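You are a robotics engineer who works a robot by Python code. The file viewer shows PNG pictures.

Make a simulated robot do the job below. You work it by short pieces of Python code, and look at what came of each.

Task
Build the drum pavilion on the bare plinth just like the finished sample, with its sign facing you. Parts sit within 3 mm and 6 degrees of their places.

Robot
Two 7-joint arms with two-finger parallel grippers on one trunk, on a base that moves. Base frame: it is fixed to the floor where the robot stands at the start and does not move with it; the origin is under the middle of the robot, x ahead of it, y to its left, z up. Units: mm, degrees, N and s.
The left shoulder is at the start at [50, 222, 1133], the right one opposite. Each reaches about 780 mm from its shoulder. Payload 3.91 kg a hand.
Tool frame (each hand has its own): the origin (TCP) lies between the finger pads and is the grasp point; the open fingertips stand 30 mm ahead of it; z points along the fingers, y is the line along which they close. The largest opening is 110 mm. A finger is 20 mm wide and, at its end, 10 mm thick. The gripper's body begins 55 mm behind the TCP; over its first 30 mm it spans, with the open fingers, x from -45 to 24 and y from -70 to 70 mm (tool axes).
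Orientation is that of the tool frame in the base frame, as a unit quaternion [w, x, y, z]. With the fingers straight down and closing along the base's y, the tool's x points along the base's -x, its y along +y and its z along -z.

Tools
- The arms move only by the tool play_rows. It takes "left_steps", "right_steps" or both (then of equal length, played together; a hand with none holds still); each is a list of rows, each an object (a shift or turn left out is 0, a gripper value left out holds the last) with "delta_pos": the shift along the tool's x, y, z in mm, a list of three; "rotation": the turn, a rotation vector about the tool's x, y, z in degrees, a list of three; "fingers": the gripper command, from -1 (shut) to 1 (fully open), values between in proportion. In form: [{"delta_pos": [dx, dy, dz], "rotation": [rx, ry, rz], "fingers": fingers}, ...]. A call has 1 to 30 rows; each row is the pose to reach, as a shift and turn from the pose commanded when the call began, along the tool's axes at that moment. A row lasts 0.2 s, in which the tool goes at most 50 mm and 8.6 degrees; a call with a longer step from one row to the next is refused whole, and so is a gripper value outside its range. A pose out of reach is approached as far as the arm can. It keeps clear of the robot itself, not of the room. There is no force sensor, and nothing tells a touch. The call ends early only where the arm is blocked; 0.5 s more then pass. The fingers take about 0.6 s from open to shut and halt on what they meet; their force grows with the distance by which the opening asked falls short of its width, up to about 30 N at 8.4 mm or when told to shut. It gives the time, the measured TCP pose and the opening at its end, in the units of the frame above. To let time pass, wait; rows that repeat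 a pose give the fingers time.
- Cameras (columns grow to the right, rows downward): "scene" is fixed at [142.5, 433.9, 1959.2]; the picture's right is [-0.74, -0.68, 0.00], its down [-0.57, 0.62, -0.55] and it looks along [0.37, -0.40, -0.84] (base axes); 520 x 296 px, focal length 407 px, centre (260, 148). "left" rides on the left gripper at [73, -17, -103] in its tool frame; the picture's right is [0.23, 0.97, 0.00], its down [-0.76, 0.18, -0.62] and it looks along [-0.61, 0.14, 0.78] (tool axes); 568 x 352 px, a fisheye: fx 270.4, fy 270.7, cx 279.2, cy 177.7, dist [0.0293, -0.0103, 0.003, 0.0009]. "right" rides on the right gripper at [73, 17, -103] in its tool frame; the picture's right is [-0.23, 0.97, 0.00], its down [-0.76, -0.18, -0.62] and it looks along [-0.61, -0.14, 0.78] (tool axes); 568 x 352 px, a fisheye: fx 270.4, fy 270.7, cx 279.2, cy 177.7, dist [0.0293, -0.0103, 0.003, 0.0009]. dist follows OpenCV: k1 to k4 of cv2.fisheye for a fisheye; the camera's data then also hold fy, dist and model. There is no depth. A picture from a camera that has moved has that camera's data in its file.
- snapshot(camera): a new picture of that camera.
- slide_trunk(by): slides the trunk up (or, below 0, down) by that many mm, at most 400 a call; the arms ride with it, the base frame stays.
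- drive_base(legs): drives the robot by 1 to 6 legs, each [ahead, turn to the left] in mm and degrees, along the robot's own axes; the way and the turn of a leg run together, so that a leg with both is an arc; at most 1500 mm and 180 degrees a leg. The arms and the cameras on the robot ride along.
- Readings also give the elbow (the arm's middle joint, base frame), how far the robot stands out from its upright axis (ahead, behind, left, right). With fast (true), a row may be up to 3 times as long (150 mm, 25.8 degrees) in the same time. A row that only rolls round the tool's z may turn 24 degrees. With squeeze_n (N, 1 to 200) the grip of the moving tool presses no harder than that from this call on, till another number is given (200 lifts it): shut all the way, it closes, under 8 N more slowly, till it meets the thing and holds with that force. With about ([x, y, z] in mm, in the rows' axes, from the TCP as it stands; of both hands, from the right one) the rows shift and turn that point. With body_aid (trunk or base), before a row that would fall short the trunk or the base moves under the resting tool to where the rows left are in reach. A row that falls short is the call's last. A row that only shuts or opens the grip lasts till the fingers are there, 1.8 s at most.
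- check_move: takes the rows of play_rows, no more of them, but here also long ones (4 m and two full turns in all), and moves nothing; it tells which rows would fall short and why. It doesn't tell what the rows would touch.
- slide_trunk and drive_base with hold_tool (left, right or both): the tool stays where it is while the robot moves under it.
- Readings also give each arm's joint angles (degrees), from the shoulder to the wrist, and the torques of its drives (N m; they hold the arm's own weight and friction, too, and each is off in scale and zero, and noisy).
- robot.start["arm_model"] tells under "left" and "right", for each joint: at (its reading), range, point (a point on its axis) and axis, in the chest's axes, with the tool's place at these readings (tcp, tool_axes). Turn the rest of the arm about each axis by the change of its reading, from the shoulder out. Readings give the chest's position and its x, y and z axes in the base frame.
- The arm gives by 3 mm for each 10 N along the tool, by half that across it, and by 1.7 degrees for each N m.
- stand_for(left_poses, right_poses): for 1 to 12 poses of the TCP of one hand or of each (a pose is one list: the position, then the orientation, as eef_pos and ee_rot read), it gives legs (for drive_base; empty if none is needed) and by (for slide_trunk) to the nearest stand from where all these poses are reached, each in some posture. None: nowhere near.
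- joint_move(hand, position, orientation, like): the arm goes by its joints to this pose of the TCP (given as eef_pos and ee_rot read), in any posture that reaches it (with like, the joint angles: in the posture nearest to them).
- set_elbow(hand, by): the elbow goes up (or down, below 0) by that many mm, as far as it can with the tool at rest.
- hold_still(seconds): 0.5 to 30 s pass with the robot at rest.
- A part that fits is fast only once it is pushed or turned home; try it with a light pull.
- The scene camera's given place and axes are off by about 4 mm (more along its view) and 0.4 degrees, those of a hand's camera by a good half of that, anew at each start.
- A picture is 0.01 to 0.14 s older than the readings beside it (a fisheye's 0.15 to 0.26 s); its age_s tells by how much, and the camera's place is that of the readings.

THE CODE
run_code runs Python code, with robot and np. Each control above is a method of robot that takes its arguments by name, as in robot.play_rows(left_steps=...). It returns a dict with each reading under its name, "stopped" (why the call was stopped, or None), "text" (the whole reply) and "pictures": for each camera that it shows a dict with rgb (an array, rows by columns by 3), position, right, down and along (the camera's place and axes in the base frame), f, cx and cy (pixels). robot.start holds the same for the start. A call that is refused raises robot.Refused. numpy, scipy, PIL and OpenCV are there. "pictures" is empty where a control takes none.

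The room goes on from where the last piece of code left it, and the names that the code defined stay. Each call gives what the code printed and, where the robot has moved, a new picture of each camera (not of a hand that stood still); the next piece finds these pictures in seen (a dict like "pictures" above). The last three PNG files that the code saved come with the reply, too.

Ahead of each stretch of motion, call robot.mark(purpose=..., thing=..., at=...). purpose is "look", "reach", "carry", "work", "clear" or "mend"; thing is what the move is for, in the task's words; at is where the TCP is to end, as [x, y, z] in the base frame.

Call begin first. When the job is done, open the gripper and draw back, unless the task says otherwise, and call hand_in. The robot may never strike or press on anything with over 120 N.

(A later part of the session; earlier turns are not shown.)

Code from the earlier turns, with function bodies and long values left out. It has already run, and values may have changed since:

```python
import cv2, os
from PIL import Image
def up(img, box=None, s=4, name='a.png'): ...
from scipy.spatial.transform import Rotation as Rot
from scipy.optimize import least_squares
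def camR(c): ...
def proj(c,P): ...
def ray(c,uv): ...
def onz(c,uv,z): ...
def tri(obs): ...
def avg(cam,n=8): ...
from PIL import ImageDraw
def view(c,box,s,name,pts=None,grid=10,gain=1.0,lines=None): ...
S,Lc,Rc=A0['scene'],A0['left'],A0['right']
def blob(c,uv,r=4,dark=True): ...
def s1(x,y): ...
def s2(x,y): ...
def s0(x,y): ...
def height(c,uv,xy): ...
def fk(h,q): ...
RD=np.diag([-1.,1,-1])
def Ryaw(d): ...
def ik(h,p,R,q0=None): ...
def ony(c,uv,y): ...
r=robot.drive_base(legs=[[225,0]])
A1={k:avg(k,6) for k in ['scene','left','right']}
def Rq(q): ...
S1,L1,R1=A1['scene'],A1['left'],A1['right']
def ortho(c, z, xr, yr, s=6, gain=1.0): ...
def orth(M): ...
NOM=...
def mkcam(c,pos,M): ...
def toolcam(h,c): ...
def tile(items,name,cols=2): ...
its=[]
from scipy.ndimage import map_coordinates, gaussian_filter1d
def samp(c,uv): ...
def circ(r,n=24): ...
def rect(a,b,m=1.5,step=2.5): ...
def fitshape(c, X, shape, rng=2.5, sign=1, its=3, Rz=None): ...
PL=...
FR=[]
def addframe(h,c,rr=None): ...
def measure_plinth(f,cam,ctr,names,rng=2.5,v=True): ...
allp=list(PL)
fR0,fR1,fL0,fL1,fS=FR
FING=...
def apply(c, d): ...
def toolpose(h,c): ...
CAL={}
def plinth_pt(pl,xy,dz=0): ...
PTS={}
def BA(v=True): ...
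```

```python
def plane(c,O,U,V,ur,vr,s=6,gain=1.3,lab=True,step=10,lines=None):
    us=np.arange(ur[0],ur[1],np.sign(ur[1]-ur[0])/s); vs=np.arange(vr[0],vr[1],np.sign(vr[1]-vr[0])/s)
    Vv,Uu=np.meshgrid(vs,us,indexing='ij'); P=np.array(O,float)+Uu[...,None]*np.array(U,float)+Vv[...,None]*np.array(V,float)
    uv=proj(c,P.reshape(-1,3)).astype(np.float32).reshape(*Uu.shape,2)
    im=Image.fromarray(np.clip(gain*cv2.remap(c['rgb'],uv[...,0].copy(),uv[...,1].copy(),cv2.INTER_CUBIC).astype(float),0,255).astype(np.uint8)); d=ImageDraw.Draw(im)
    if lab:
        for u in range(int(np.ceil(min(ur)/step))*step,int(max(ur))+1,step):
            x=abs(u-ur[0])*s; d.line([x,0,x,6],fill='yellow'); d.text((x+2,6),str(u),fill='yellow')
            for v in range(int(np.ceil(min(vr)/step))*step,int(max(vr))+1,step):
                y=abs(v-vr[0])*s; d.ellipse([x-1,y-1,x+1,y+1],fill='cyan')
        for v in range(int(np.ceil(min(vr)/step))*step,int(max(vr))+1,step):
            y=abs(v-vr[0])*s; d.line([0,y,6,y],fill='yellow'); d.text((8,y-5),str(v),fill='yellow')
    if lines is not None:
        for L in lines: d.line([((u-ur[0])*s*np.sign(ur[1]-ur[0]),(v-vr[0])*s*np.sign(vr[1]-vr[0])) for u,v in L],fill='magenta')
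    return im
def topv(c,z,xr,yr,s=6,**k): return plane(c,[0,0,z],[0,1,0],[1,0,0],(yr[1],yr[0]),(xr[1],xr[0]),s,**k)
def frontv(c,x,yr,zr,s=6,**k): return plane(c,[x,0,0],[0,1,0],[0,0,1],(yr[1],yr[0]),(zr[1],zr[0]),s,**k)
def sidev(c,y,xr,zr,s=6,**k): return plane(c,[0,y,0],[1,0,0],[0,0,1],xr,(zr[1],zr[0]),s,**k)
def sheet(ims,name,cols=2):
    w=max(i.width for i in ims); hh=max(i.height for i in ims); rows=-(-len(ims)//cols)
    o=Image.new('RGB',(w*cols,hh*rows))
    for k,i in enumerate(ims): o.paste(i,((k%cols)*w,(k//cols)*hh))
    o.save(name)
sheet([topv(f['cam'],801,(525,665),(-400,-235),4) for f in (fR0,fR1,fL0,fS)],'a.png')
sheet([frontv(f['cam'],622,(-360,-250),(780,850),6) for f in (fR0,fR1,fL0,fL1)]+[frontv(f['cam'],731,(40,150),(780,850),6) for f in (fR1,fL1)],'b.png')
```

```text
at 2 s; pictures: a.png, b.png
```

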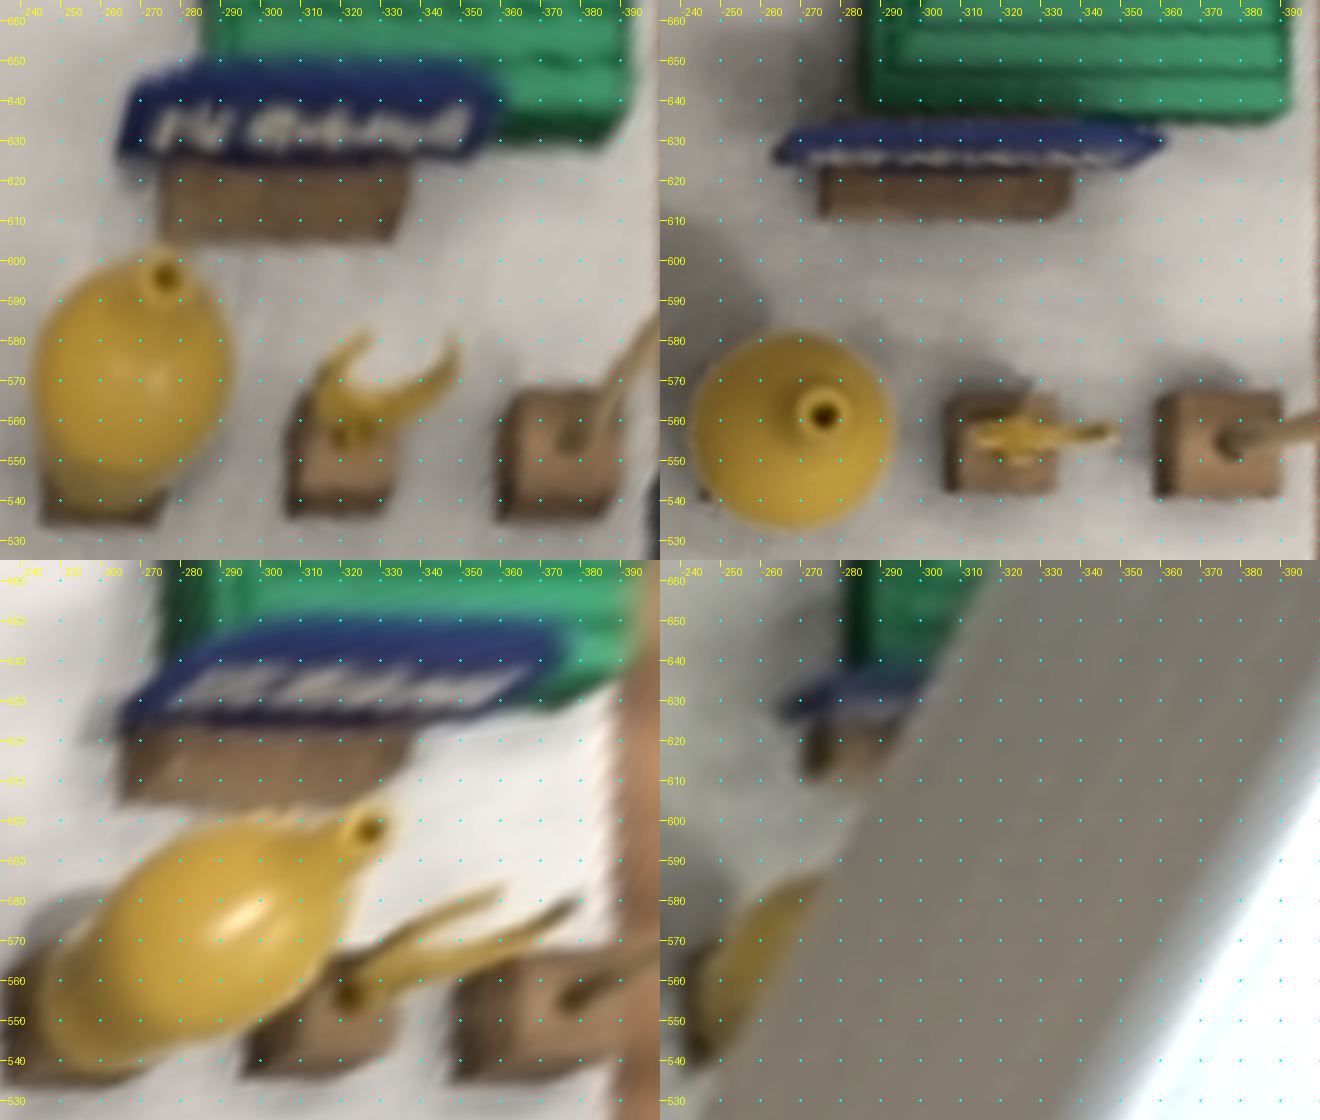

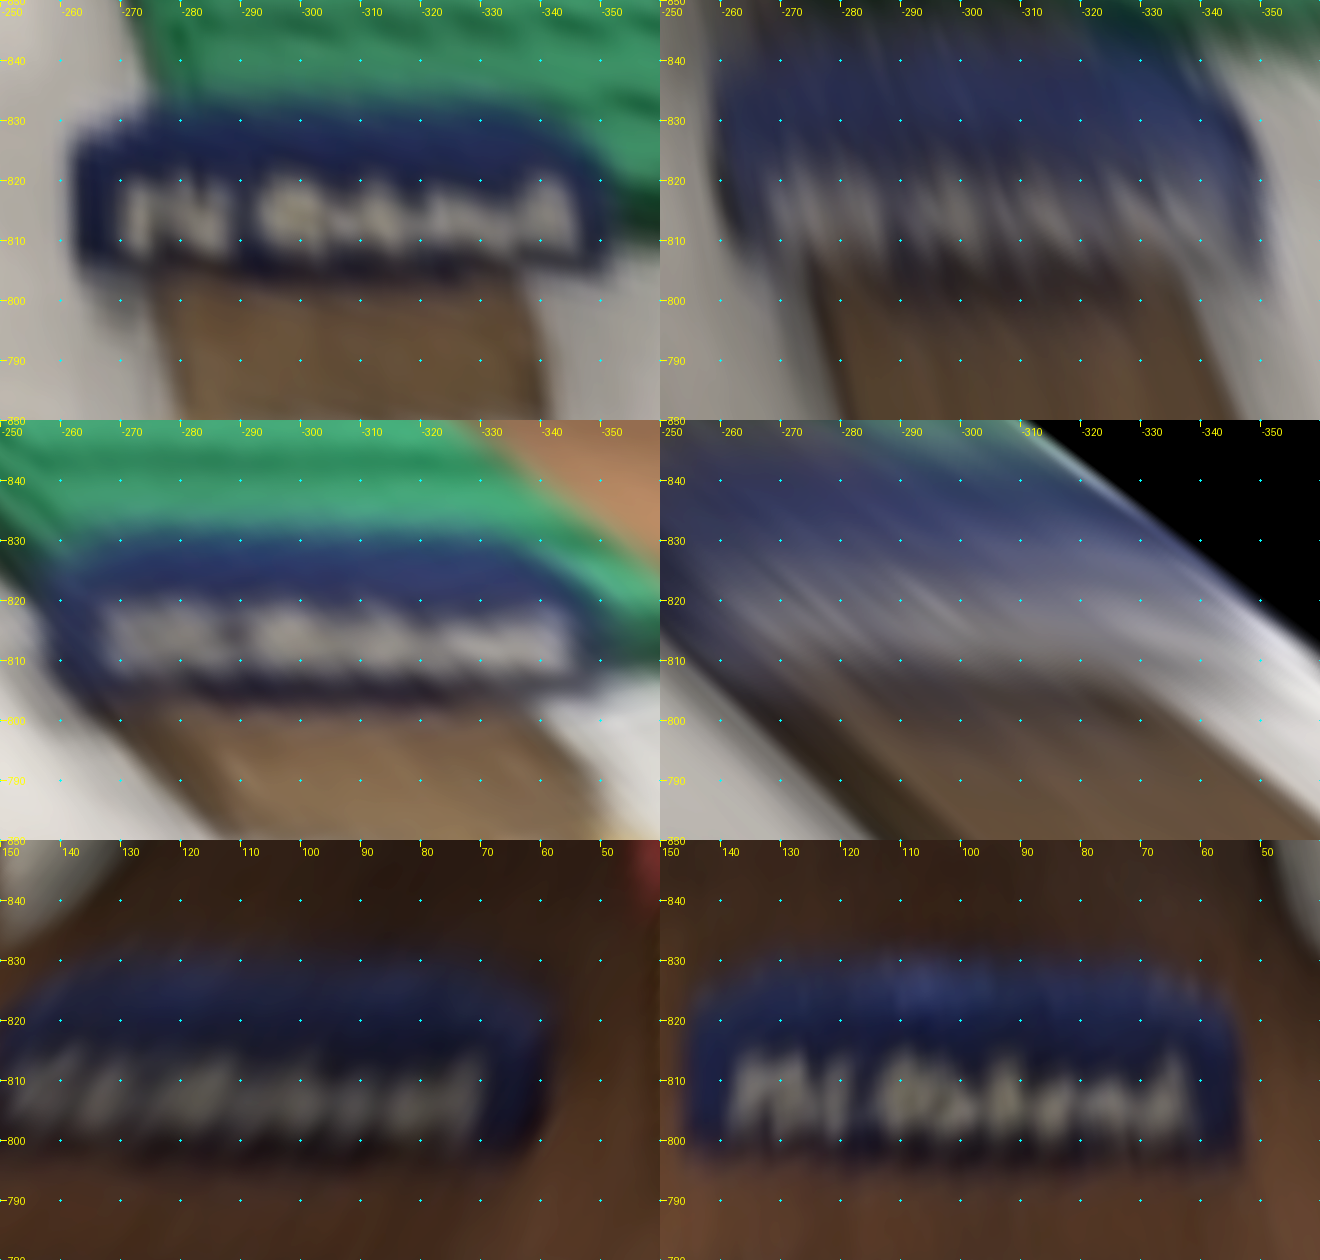

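```python
fS0=dict(cam=apply(S,CAL['scene']))
sheet([topv(f['cam'],797,(620,830),(-410,-270),3.2,gain=1.2) for f in (fR1,fL1,fS0)]+[topv(f['cam'],845.8,(620,830),(-410,-270),3.2,gain=1.1) for f in (fR1,fL0,fS0)],'a.png',3)
print('near-right eave corner',tri([(fR0['cam'],(213,200)),(fR1['cam'],(166.8,106.3)),(fL0['cam'],(18.5,145.3))]))
print('far-left eave corner',tri([(fR1['cam'],(251,171.8)),(fL1['cam'],(43.8,128.6))]))
```

```text
near-right eave corner (array([ 636.16, -390.29,  801.35]), [array([0.2, 0.8]), array([0.3, 0.2]), array([-0.1, -1.1])])
far-left eave corner (array([ 807.68, -290.18,  799.21]), [array([0. , 0.2]), array([ 0. , -0.2])])
at 2 s; pictures: a.png
```

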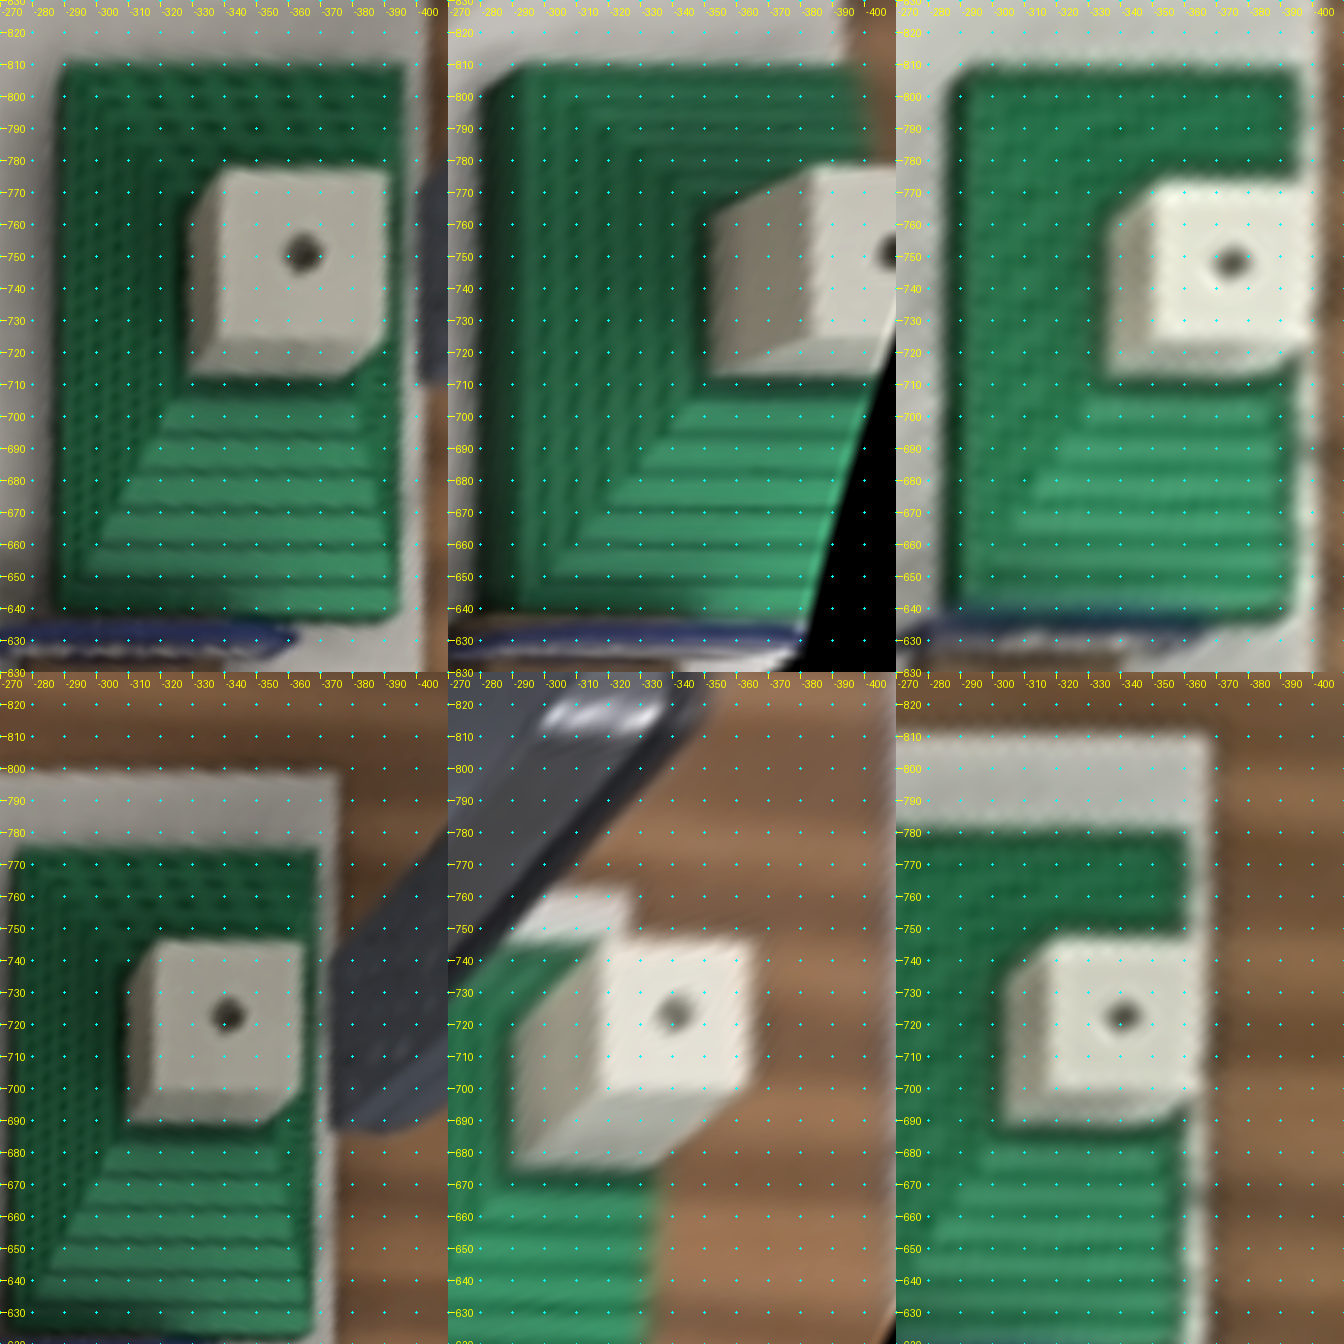

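```python
from scipy.spatial.transform import Slerp
CMD={}; OPEN={'left':110.,'right':110.}
for h,f in (('left',fL1),('right',fR1)): CMD[h]=(f['tool'][0].copy(),f['tool'][1].copy())
print(CMD)
def yawof(R): return Rot.from_matrix(R@RD.T).as_rotvec(degrees=True)
def plan(h,wps,smooth=2.0):
    # wps: (position, yaw or matrix or None, opening or None, mm per row); smooth path from the commanded pose
    p0,R0=CMD[h]; P=[p0];Rs=[R0];O=[OPEN[h]];T=[0]
    for w in wps:
        p=np.array(w[0],float); R=Rs[-1] if w[1] is None else (Ryaw(w[1]) if np.isscalar(w[1]) else w[1]); o=O[-1] if w[2] is None else w[2]
        ang=np.degrees(Rot.from_matrix(R@Rs[-1].T).magnitude())
        T.append(T[-1]+max(np.linalg.norm(p-P[-1])/w[3],ang/7.8,abs(o-O[-1])/30,0.3)); P.append(p);Rs.append(R);O.append(o)
    n=int(np.ceil(T[-1]+smooth-1e-6)); T=np.array(T)*(n-smooth)/T[-1]
    rv=np.array([Rot.from_matrix(R0.T@R).as_rotvec(degrees=True) for R in Rs]); K=np.c_[(np.array(P)-p0)@R0,rv,O]
    rows=[]
    for i in range(1,n+1):
        tt=i-np.linspace(0,smooth,21); k=np.array([np.interp(tt,T,K[:,j]).mean() for j in range(7)])
        rows.append(dict(delta_pos=k[:3].round(3).tolist(),rotation=k[3:6].round(3).tolist(),fingers=float(np.clip(k[6]/55-1,-1,1))))
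    return rows,(P[-1],Rs[-1]),O[-1]
LAST={}
def go(left=None,right=None,smooth=2.0,check=True,**kw):
    pl={h:plan(h,w,smooth) for h,w in (('left',left),('right',right)) if w}
    n=max(len(v[0]) for v in pl.values()); args={h+'_steps':v[0]+[v[0][-1]]*(n-len(v[0])) for h,v in pl.items()}
    if check:
        t=robot.check_move(**args)['text']; print('check:',t[:400])
        if 'short' in t and 'no row' not in t.lower() and 'none' not in t.lower(): print('NOT MOVED'); return None
    rr=robot.play_rows(**args,**kw); LAST['r']=rr
    for h,v in pl.items():
        CMD[h]=v[1]; OPEN[h]=v[2]
        print(h,'rows',n,'t',rr['time_s'],'pos',rr[h+'_eef_pos'],'err',(np.array(rr[h+'_eef_pos'])-CMD[h][0]).round(1),'rot',yawof(Rq(rr[h+'_ee_rot'])).round(2),'open',rr[h+'_opening'],'q',rr[h+'_joint angles'],'stopped',rr['stopped'])
    return rr
rows,_,_=plan('right',[((624.3,-306.5,905),-90,24,40),((624.3,-306.5,872),None,None,20)])
print(len(rows)); print(robot.check_move(right_steps=rows))
```

```text
{'left': (array([ 608.2 ,  131.35, 1061.87]), array([[-1.,  0., -0.],
       [ 0.,  1.,  0.],
       [ 0.,  0., -1.]])), 'right': (array([ 585.32, -183.9 , 1109.32]), array([[-1.,  0., -0.],
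       [ 0.,  1.,  0.],
       [ 0.,  0., -1.]]))}
16
{'stopped': None, 'text': 'every row is in reach', 'every row is in reach': '', 'pictures': {}}
at 2 s; pictures: scene
```

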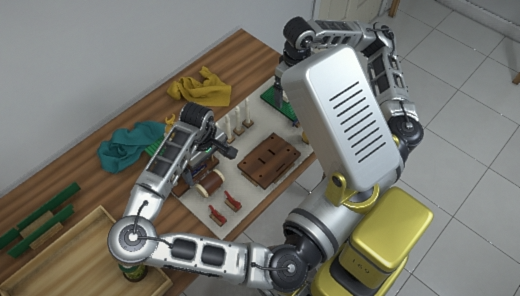

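```python
def go(left=None,right=None,smooth=2.0,check=True,**kw):
    pl={h:plan(h,w,smooth) for h,w in (('left',left),('right',right)) if w}
    n=max(len(v[0]) for v in pl.values()); args={h+'_steps':v[0]+[v[0][-1]]*(n-len(v[0])) for h,v in pl.items()}
    if check:
        t=robot.check_move(**args)['text']
        if 'every row is in reach' not in t: print(t); raise RuntimeError('not moved')
    rr=robot.play_rows(**args,**kw); LAST['r']=rr
    for h,v in pl.items():
        CMD[h]=v[1]; OPEN[h]=v[2]
        print(h,'rows',n,'t',rr['time_s'],'pos',rr[h+'_eef_pos'],'err',(np.array(rr[h+'_eef_pos'])-CMD[h][0]).round(1),'rot',yawof(Rq(rr[h+'_ee_rot'])).round(2),'open',rr[h+'_opening'],'q',rr[h+'_joint angles'],'stopped',rr['stopped'])
    if rr['stopped']: print(rr['text']); raise RuntimeError('stopped')
    return rr
def look(h,n=6,add=True):
    c=avg(h,n); f=dict(h=h,c=c,obs={},rr=LAST['r'] if h!='scene' else None); f['cam']=apply(c,CAL[h])
    if h!='scene':
        p,R=toolpose(h,c); f['tool']=((p+np.array(LAST['r'][h+'_eef_pos']))/2,R); print(h,'tool from cam',p,yawof(R))
    if add: FR.append(f)
    return f
robot.mark(purpose='reach',thing='sign',at=[624.3,-306.5,839])
go(right=[((624.3,-306.5,905),-90,24,40),((624.3,-306.5,872),None,None,20)])
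f2=look('right')
view(f2['c'],(120,0,440,230),4,'r.png',gain=1.2,grid=20)
```

```text
right rows 16 t 5.7 pos [624.5, -307.0, 871.8] err [ 0.2 -0.5 -0.2] rot [ -0.25   0.   -89.92] open 24.3 q [82.5, 67.4, -93.8, 110.8, -96.6, 81.1, -46.1] stopped None
right tool from cam [ 625.99 -307.4   871.67] [ -0.12   0.08 -89.82]
at 6 s; pictures: scene, right, r.png
```

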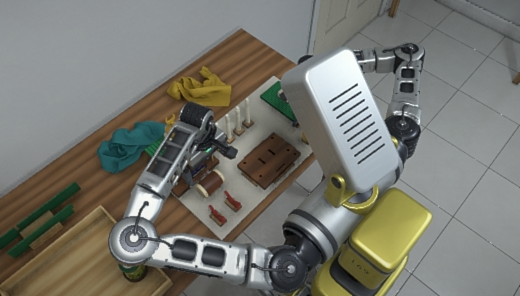

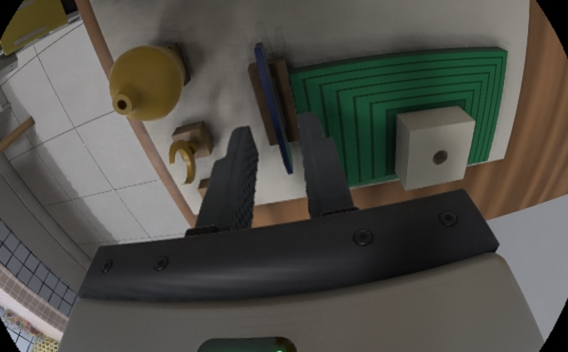

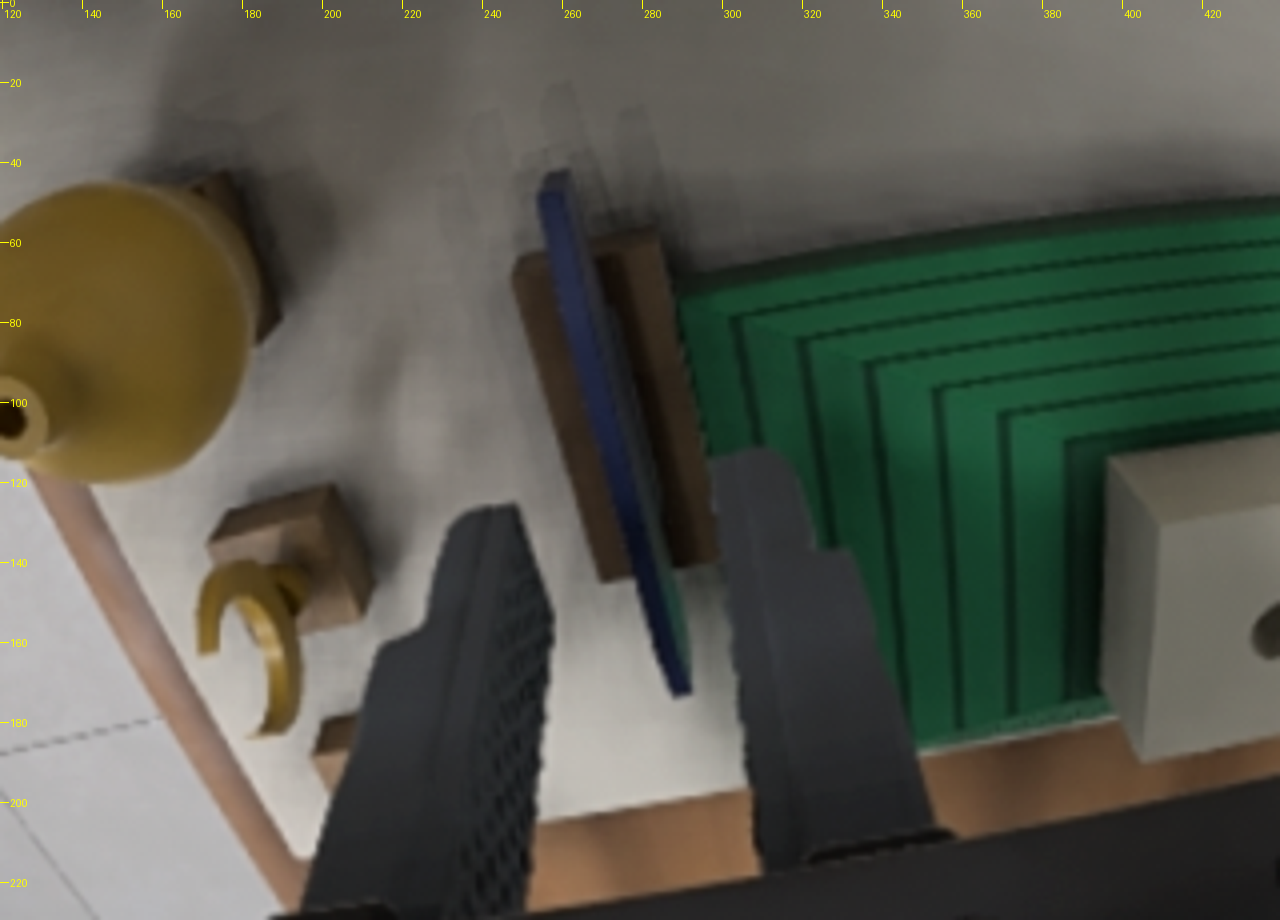

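```python
def meas(f,n,X,shape,rng=2,sign=1,v=True):
    Y,g,e=fitshape(f['cam'],X,shape,rng=rng,sign=sign,its=4); f['obs'][n]=proj(f['cam'],Y)[0]
    if v: print(f['h'],n,Y,round(g,2),round(e,2))
    return Y
for f in (fR0,fR1,fL0,fL1,fS):
    for n in ('dometop','roofhole'):
        if n in f['obs']: f['obs']['_'+n]=f['obs'].pop(n)
PTS['_dometop']=PTS['dometop']; PTS['_roofhole']=PTS['roofhole']
print(onz(f2['cam'],(121.7,104.5),854.5),onz(f2['cam'],(440,157.3),845.8))
meas(f2,'_dometop',onz(f2['cam'],(121.7,104.5),854.5)[0],circ(3),1.5)
meas(f2,'_roofhole',onz(f2['cam'],(440,157.3),845.8)[0],circ(5),2)
meas(fR1,'_roofhole',PTS['roofhole'],circ(5),2.5); meas(fL0,'_roofhole',PTS['roofhole'],circ(5),3)
meas(fR1,'_dometop',PTS['dometop'],circ(3),2)
view(f2['c'],(385,35,525,200),7,'r.png',gain=1.3,grid=10)
view(f2['c'],(235,35,320,185),8,'r2.png',gain=1.8,grid=10)
BA()
```

```text
[[ 554.16 -261.52  854.5 ]] [[ 724.95 -341.5   845.8 ]]
right _dometop [ 554.04 -261.4   854.5 ] -0.15 0.06
right _roofhole [ 724.79 -341.28  845.8 ] 0.5 0.12
right _roofhole [ 722.77 -341.24  845.84] -0.09 0.27
left _roofhole [ 723.28 -340.73  845.84] 0.02 0.35
right _dometop [ 554.79 -261.69  854.53] -0.36 0.14
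right [ 0.21  0.06  0.33 -0.04 -0.    0.03] {'matFR': (-0.9, -0.0)}
right [-0.86 -0.19 -0.45  0.03 -0.   -0.04] {'matFR': (0.6, -0.2), 'c4': (0.1, 0.6), 'c3': (0.1, 0.5)}
left [-0.33  0.61  0.06 -0.04 -0.   -0.03] {}
left [ 0.27 -0.3   0.11  0.02  0.    0.  ] {'c4': (0.1, -0.6), 'c3': (0.1, -0.5)}
scene [ 0. -0. -0. -0.  0. -0.] {'matBR': (0.0, 0.4), 'malhead': (0.4, 0.3), '_dometop': (0.8, -0.6)}
right [-0.63 -0.07  0.15 -0.   -0.02  0.01] {}
fing left [[0.1, 0.1], [0.0, -0.5], [-0.1, 0.1], [0.0, 0.1]]
fing right [[0.0, -0.3], [-0.0, 0.1], [-0.1, -0.2], [0.2, 0.4]]
left [ 3.04  0.56  0.09 -0.29  0.06 -0.29] sd [0.3  0.46 0.86 0.13 0.09 0.07]
right [ 1.17 -1.02  1.36 -0.28  0.05  0.25] sd [0.33 0.41 0.78 0.1  0.09 0.08]
scene [ 0.92 -0.22 -4.09 -0.13  0.09 -0.27] sd [2.73 2.69 3.31 0.11 0.12 0.15]
plinth [ 607.95 -106.6   809.17   -0.21] [0.46 0.38 0.91 0.09] finger [ 9.8   1.55 29.9 ] cost 37.363085600722776 202
_dometop [ 554.9  -261.06  855.79]
_roofhole [ 723.23 -340.51  846.47]
c3 [ 755.37 -124.7   927.52]
c4 [ 755.09 -170.54  927.31]
malhead [ 553.93 -376.93  862.64]
matBR [ 845.14 -408.91  786.98]
matFL [515.83 193.53 787.23]
matFR [ 513.82 -405.42  787.38]
at 6 s; pictures: r.png, r2.png
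```

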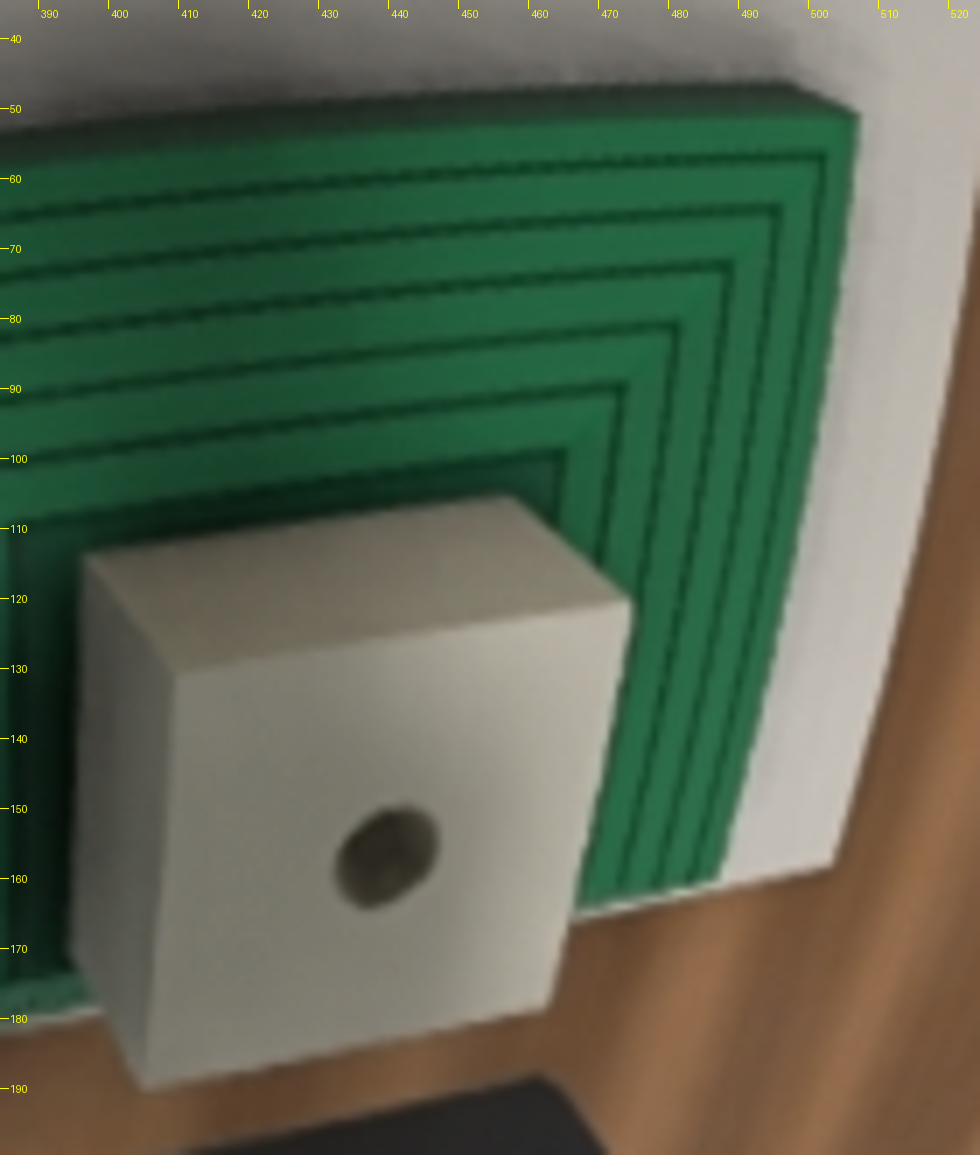

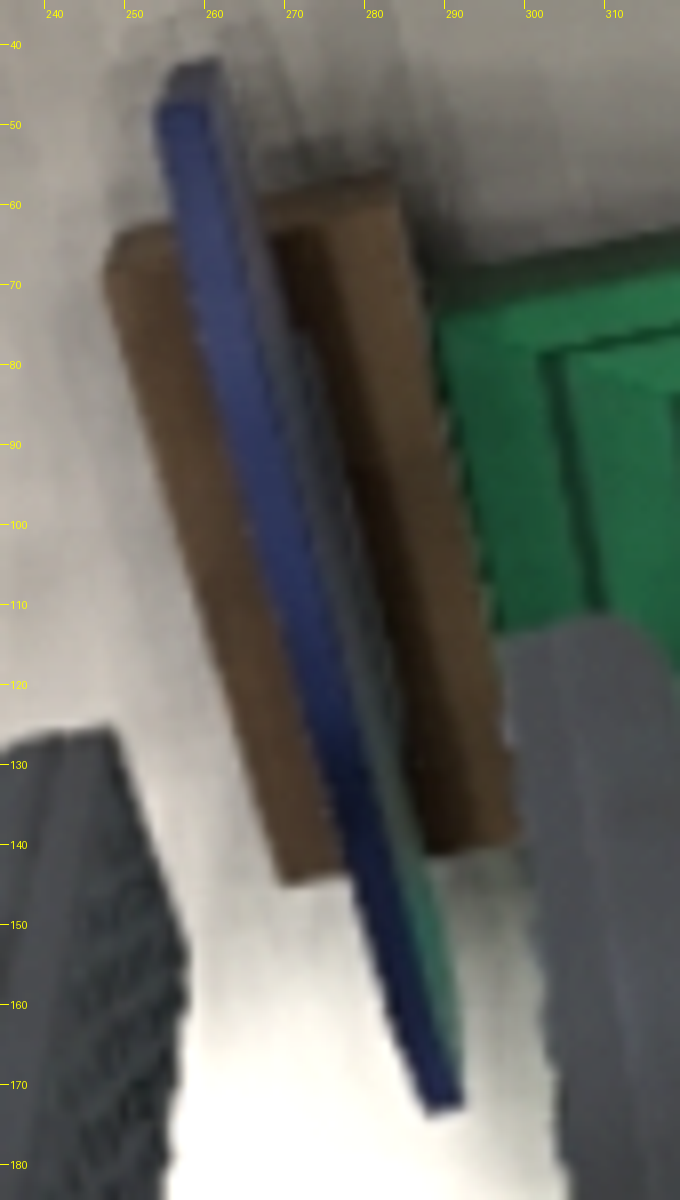

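```python
f2['obs'].update(matBR=(503.5,158.2),eaveFarL=(507.2,51),bk1=(409.7,130.7),bk2=(474.8,120.2),bk3=(463,178),bk4=(405.3,190.3))
fR1['obs'].update(eaveFarL=(251,171.8),bk1=(213,140.8),bk2=(224,163),bk3=(197.8,168.5),bk4=(188,146.5))
fL1['obs'].update(eaveFarL=(43.8,128.6),bk1=(6.9,86.7),bk2=(12,110.4))
BA()
print('tool',f2['tool'][0],yawof(f2['tool'][1]))
sheet([topv(f2['cam'],z,(605,645),(-365,-250),10,gain=1.8) for z in (803,820,827)],'a.png',1)
sheet([frontv(f['cam'],622,(-360,-250),(790,840),8,gain=1.5) for f in (fR0,fL0)],'b.png',1)
```

```text
right [ 0.21  0.03  0.35 -0.03 -0.    0.03] {'matFR': (-0.9, -0.0)}
right [-0.8  -0.18 -0.54  0.02  0.01 -0.05] {'matFR': (0.6, -0.2), 'c4': (0.1, 0.6), 'c3': (0.1, 0.5), 'eaveFarL': (0.6, 0.3), 'bk2': (-0.9, 0.2), 'bk3': (0.3, 0.4), 'bk4': (0.1, 0.6)}
left [-0.34  0.62  0.07 -0.04 -0.   -0.03] {}
left [ 0.26 -0.29  0.11  0.01 -0.    0.  ] {'c4': (0.1, -0.6), 'c3': (0.1, -0.5), 'bk2': (-0.2, -0.4)}
scene [ 0. -0. -0. -0.  0. -0.] {'matBR': (-0.1, 0.4), 'malhead': (0.4, 0.3), '_dometop': (0.8, -0.6)}
right [-0.6  -0.09  0.2  -0.01 -0.03  0.02] {}
fing left [[0.1, 0.0], [0.0, -0.5], [-0.0, 0.1], [0.0, 0.1]]
fing right [[0.0, -0.3], [-0.0, 0.1], [-0.1, -0.1], [0.1, 0.4]]
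left [ 3.08  0.48  0.08 -0.32  0.05 -0.29] sd [0.29 0.46 0.85 0.12 0.08 0.07]
right [ 1.2  -1.17  1.3  -0.34  0.05  0.22] sd [0.32 0.41 0.78 0.09 0.09 0.08]
scene [ 0.95 -0.33 -3.87 -0.13  0.08 -0.28] sd [2.74 2.69 3.3  0.11 0.12 0.15]
plinth [ 608.13 -106.62  809.3    -0.19] [0.44 0.37 0.91 0.09] finger [ 9.8   1.55 29.89] cost 43.20661677700714 230
_dometop [ 555.07 -261.04  855.98]
_roofhole [ 723.17 -340.32  846.71]
bk1 [ 700.73 -317.53  845.77]
bk2 [ 744.73 -315.63  848.29]
bk3 [ 747.43 -364.82  845.01]
bk4 [ 699.56 -361.56  848.24]
c3 [ 755.32 -124.59  927.89]
c4 [ 755.05 -170.41  927.68]
eaveFarL [ 807.25 -288.13  802.51]
malhead [ 554.23 -377.    862.74]
matBR [ 844.86 -407.61  788.37]
matFL [515.98 193.48 787.23]
matFR [ 514.17 -405.61  787.37]
tool [ 625.33 -307.32  871.47] [ -0.14   0.09 -89.85]
at 6 s; pictures: a.png, b.png
```

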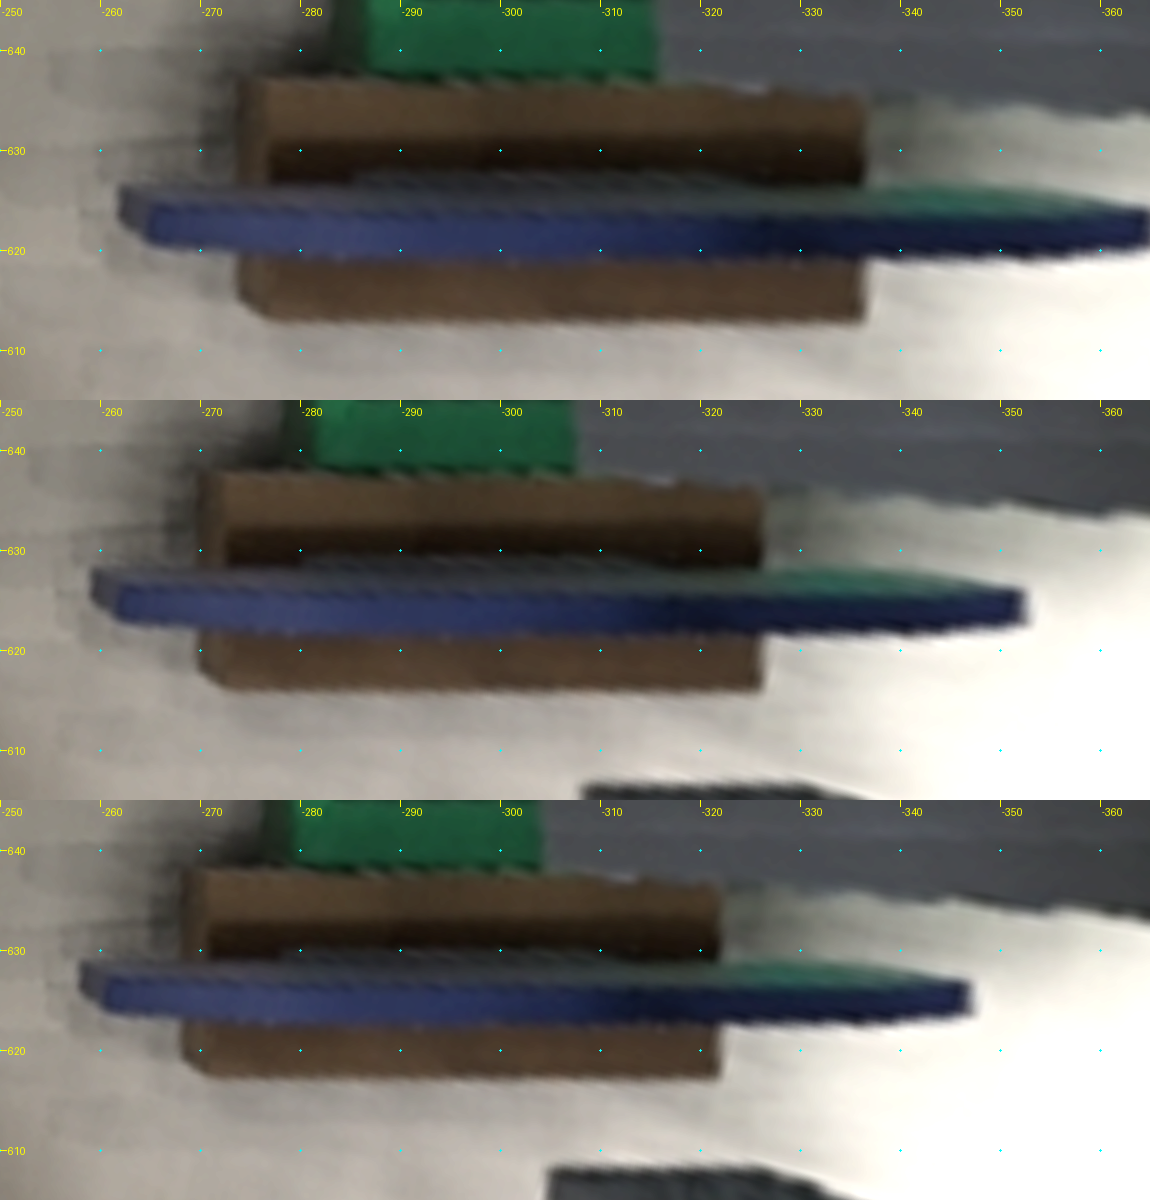

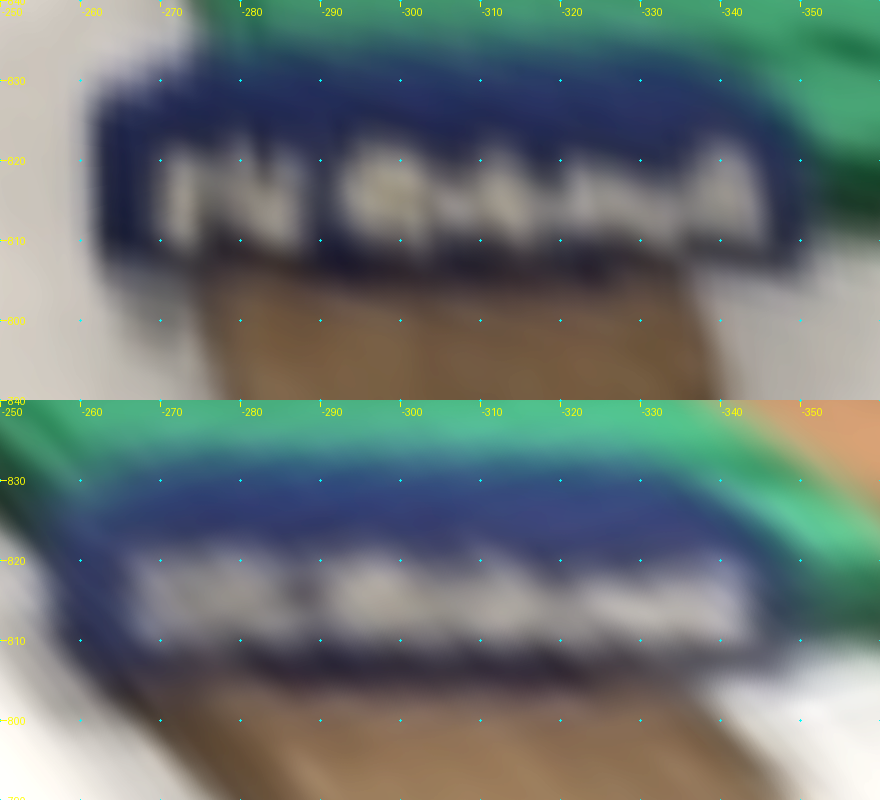

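```python
def grip(h,o,**kw):
    rr=robot.play_rows(**{h+'_steps':[dict(fingers=float(np.clip(o/55-1,-1,1)))]},**kw); LAST['r']=rr; OPEN[h]=o
    print(h,'grip t',rr['time_s'],'pos',rr[h+'_eef_pos'],'err',(np.array(rr[h+'_eef_pos'])-CMD[h][0]).round(1),'open',rr[h+'_opening'],rr['stopped']); return rr
go(right=[((624.2,-305.4,840.4),None,18,12)],smooth=1.5)
grip('right',0)
f3=look('right')
view(f3['c'],(180,0,400,230),5,'r.png',gain=1.6,grid=10)
```

```text
right rows 5 t 7.3 pos [624.5, -306.0, 839.9] err [ 0.3 -0.6 -0.5] rot [ -0.25  -0.   -90.  ] open 17.2 q [78.8, 66.2, -95.2, 109.1, -99.5, 77.1, -45.9] stopped None
right grip t 7.9 pos [624.6, -306.0, 840.0] err [ 0.4 -0.6 -0.4] open 2.9 None
right tool from cam [ 625.47 -306.09  841.8 ] [ -0.15   0.07 -89.98]
at 8 s; pictures: scene, right, r.png
```

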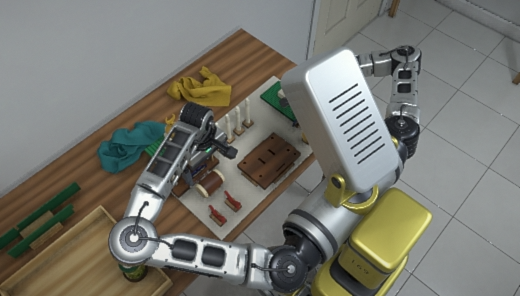

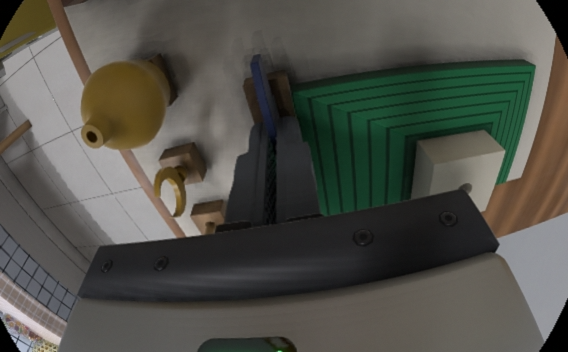

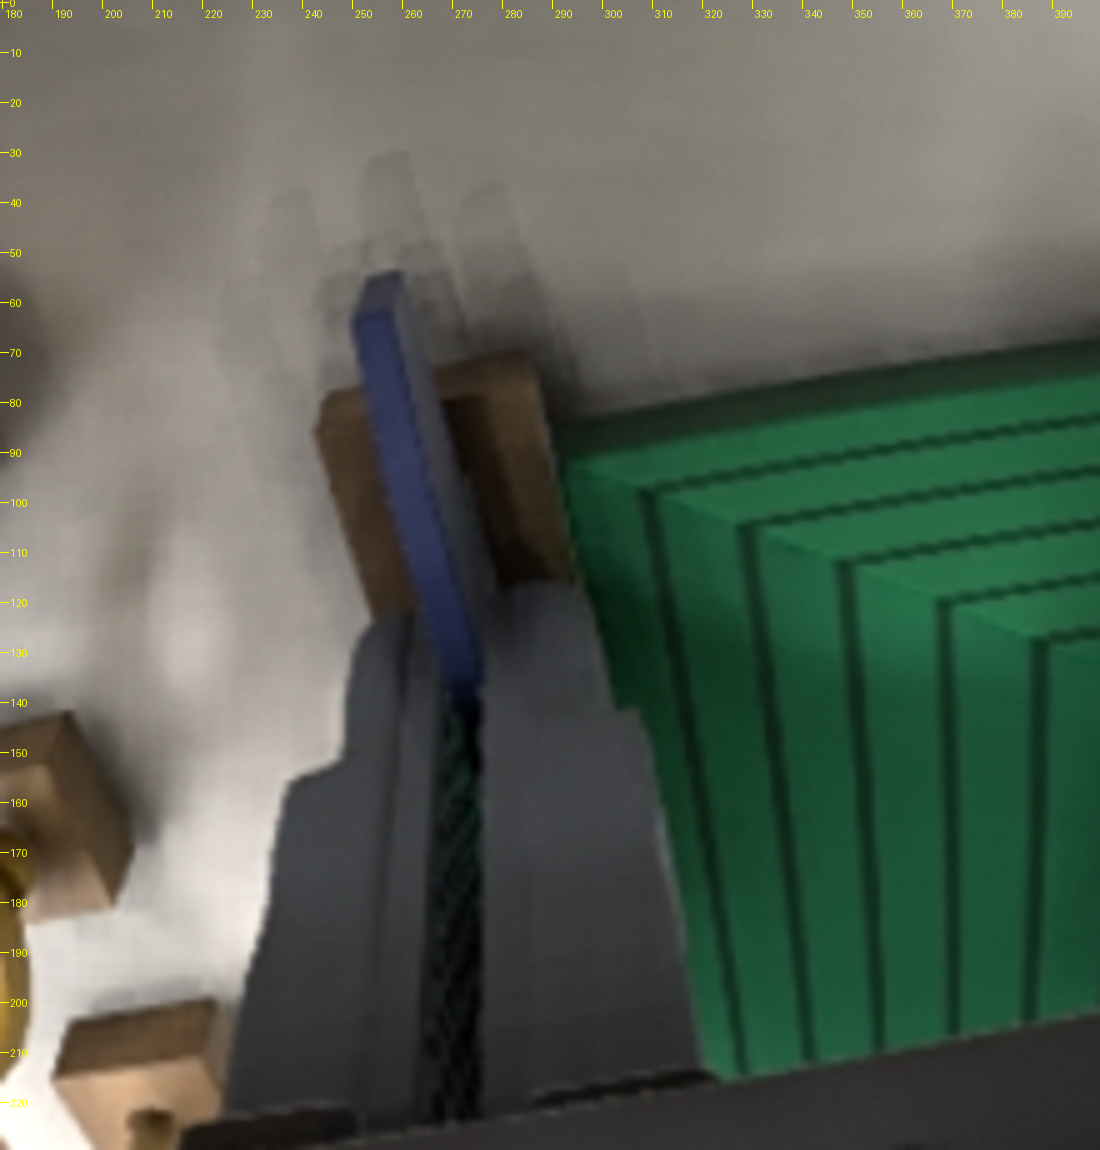

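```python
def corner(f,n,win=4,v=True,X=None):
    g=cv2.cvtColor(f['c']['rgb'],cv2.COLOR_RGB2GRAY); p=proj(f['cam'],PTS[n] if X is None else X).astype(np.float32).reshape(1,1,2)
    q=cv2.cornerSubPix(g,p.copy(),(win,win),(-1,-1),(cv2.TERM_CRITERIA_EPS+cv2.TERM_CRITERIA_MAX_ITER,40,.01))[0,0]
    if v: print(n,p[0,0],q)
    f['obs'][n]=q.astype(float)
meas(f3,'_dometop',PTS['_dometop'],circ(3),1.5)
for n in ('eaveFarL','matBR'): corner(f3,n)
robot.mark(purpose='carry',thing='sign',at=[546.1,-106.4,845])
go(right=[((624.2,-305.4,866),None,None,13),((622,-290,892),None,None,30),((615,-215,895),None,None,40),((545.7,-105.8,890),-90.2,None,40),((545.7,-105.8,869),None,None,15)])
f4=look('right')
view(f4['c'],(180,0,460,230),4.5,'r.png',gain=1.6,grid=10)
```

```text
right _dometop [ 554.63 -260.79  855.98] -0.15 0.04
eaveFarL [533.04  65.26] [535.58  65.42]
matBR [518.97 176.57] [520.25 177.02]
right rows 12 t 10.6 pos [546.7, -106.3, 868.9] err [ 1.  -0.5 -0.1] rot [ -0.25  -0.   -90.  ] open 2.9 q [81.5, 38.4, -95.4, 126.0, -101.5, 85.5, -1.7] stopped None
right tool from cam [ 546.13 -106.24  871.25] [ -0.22   0.12 -89.9 ]
at 11 s; pictures: scene, right, r.png
```

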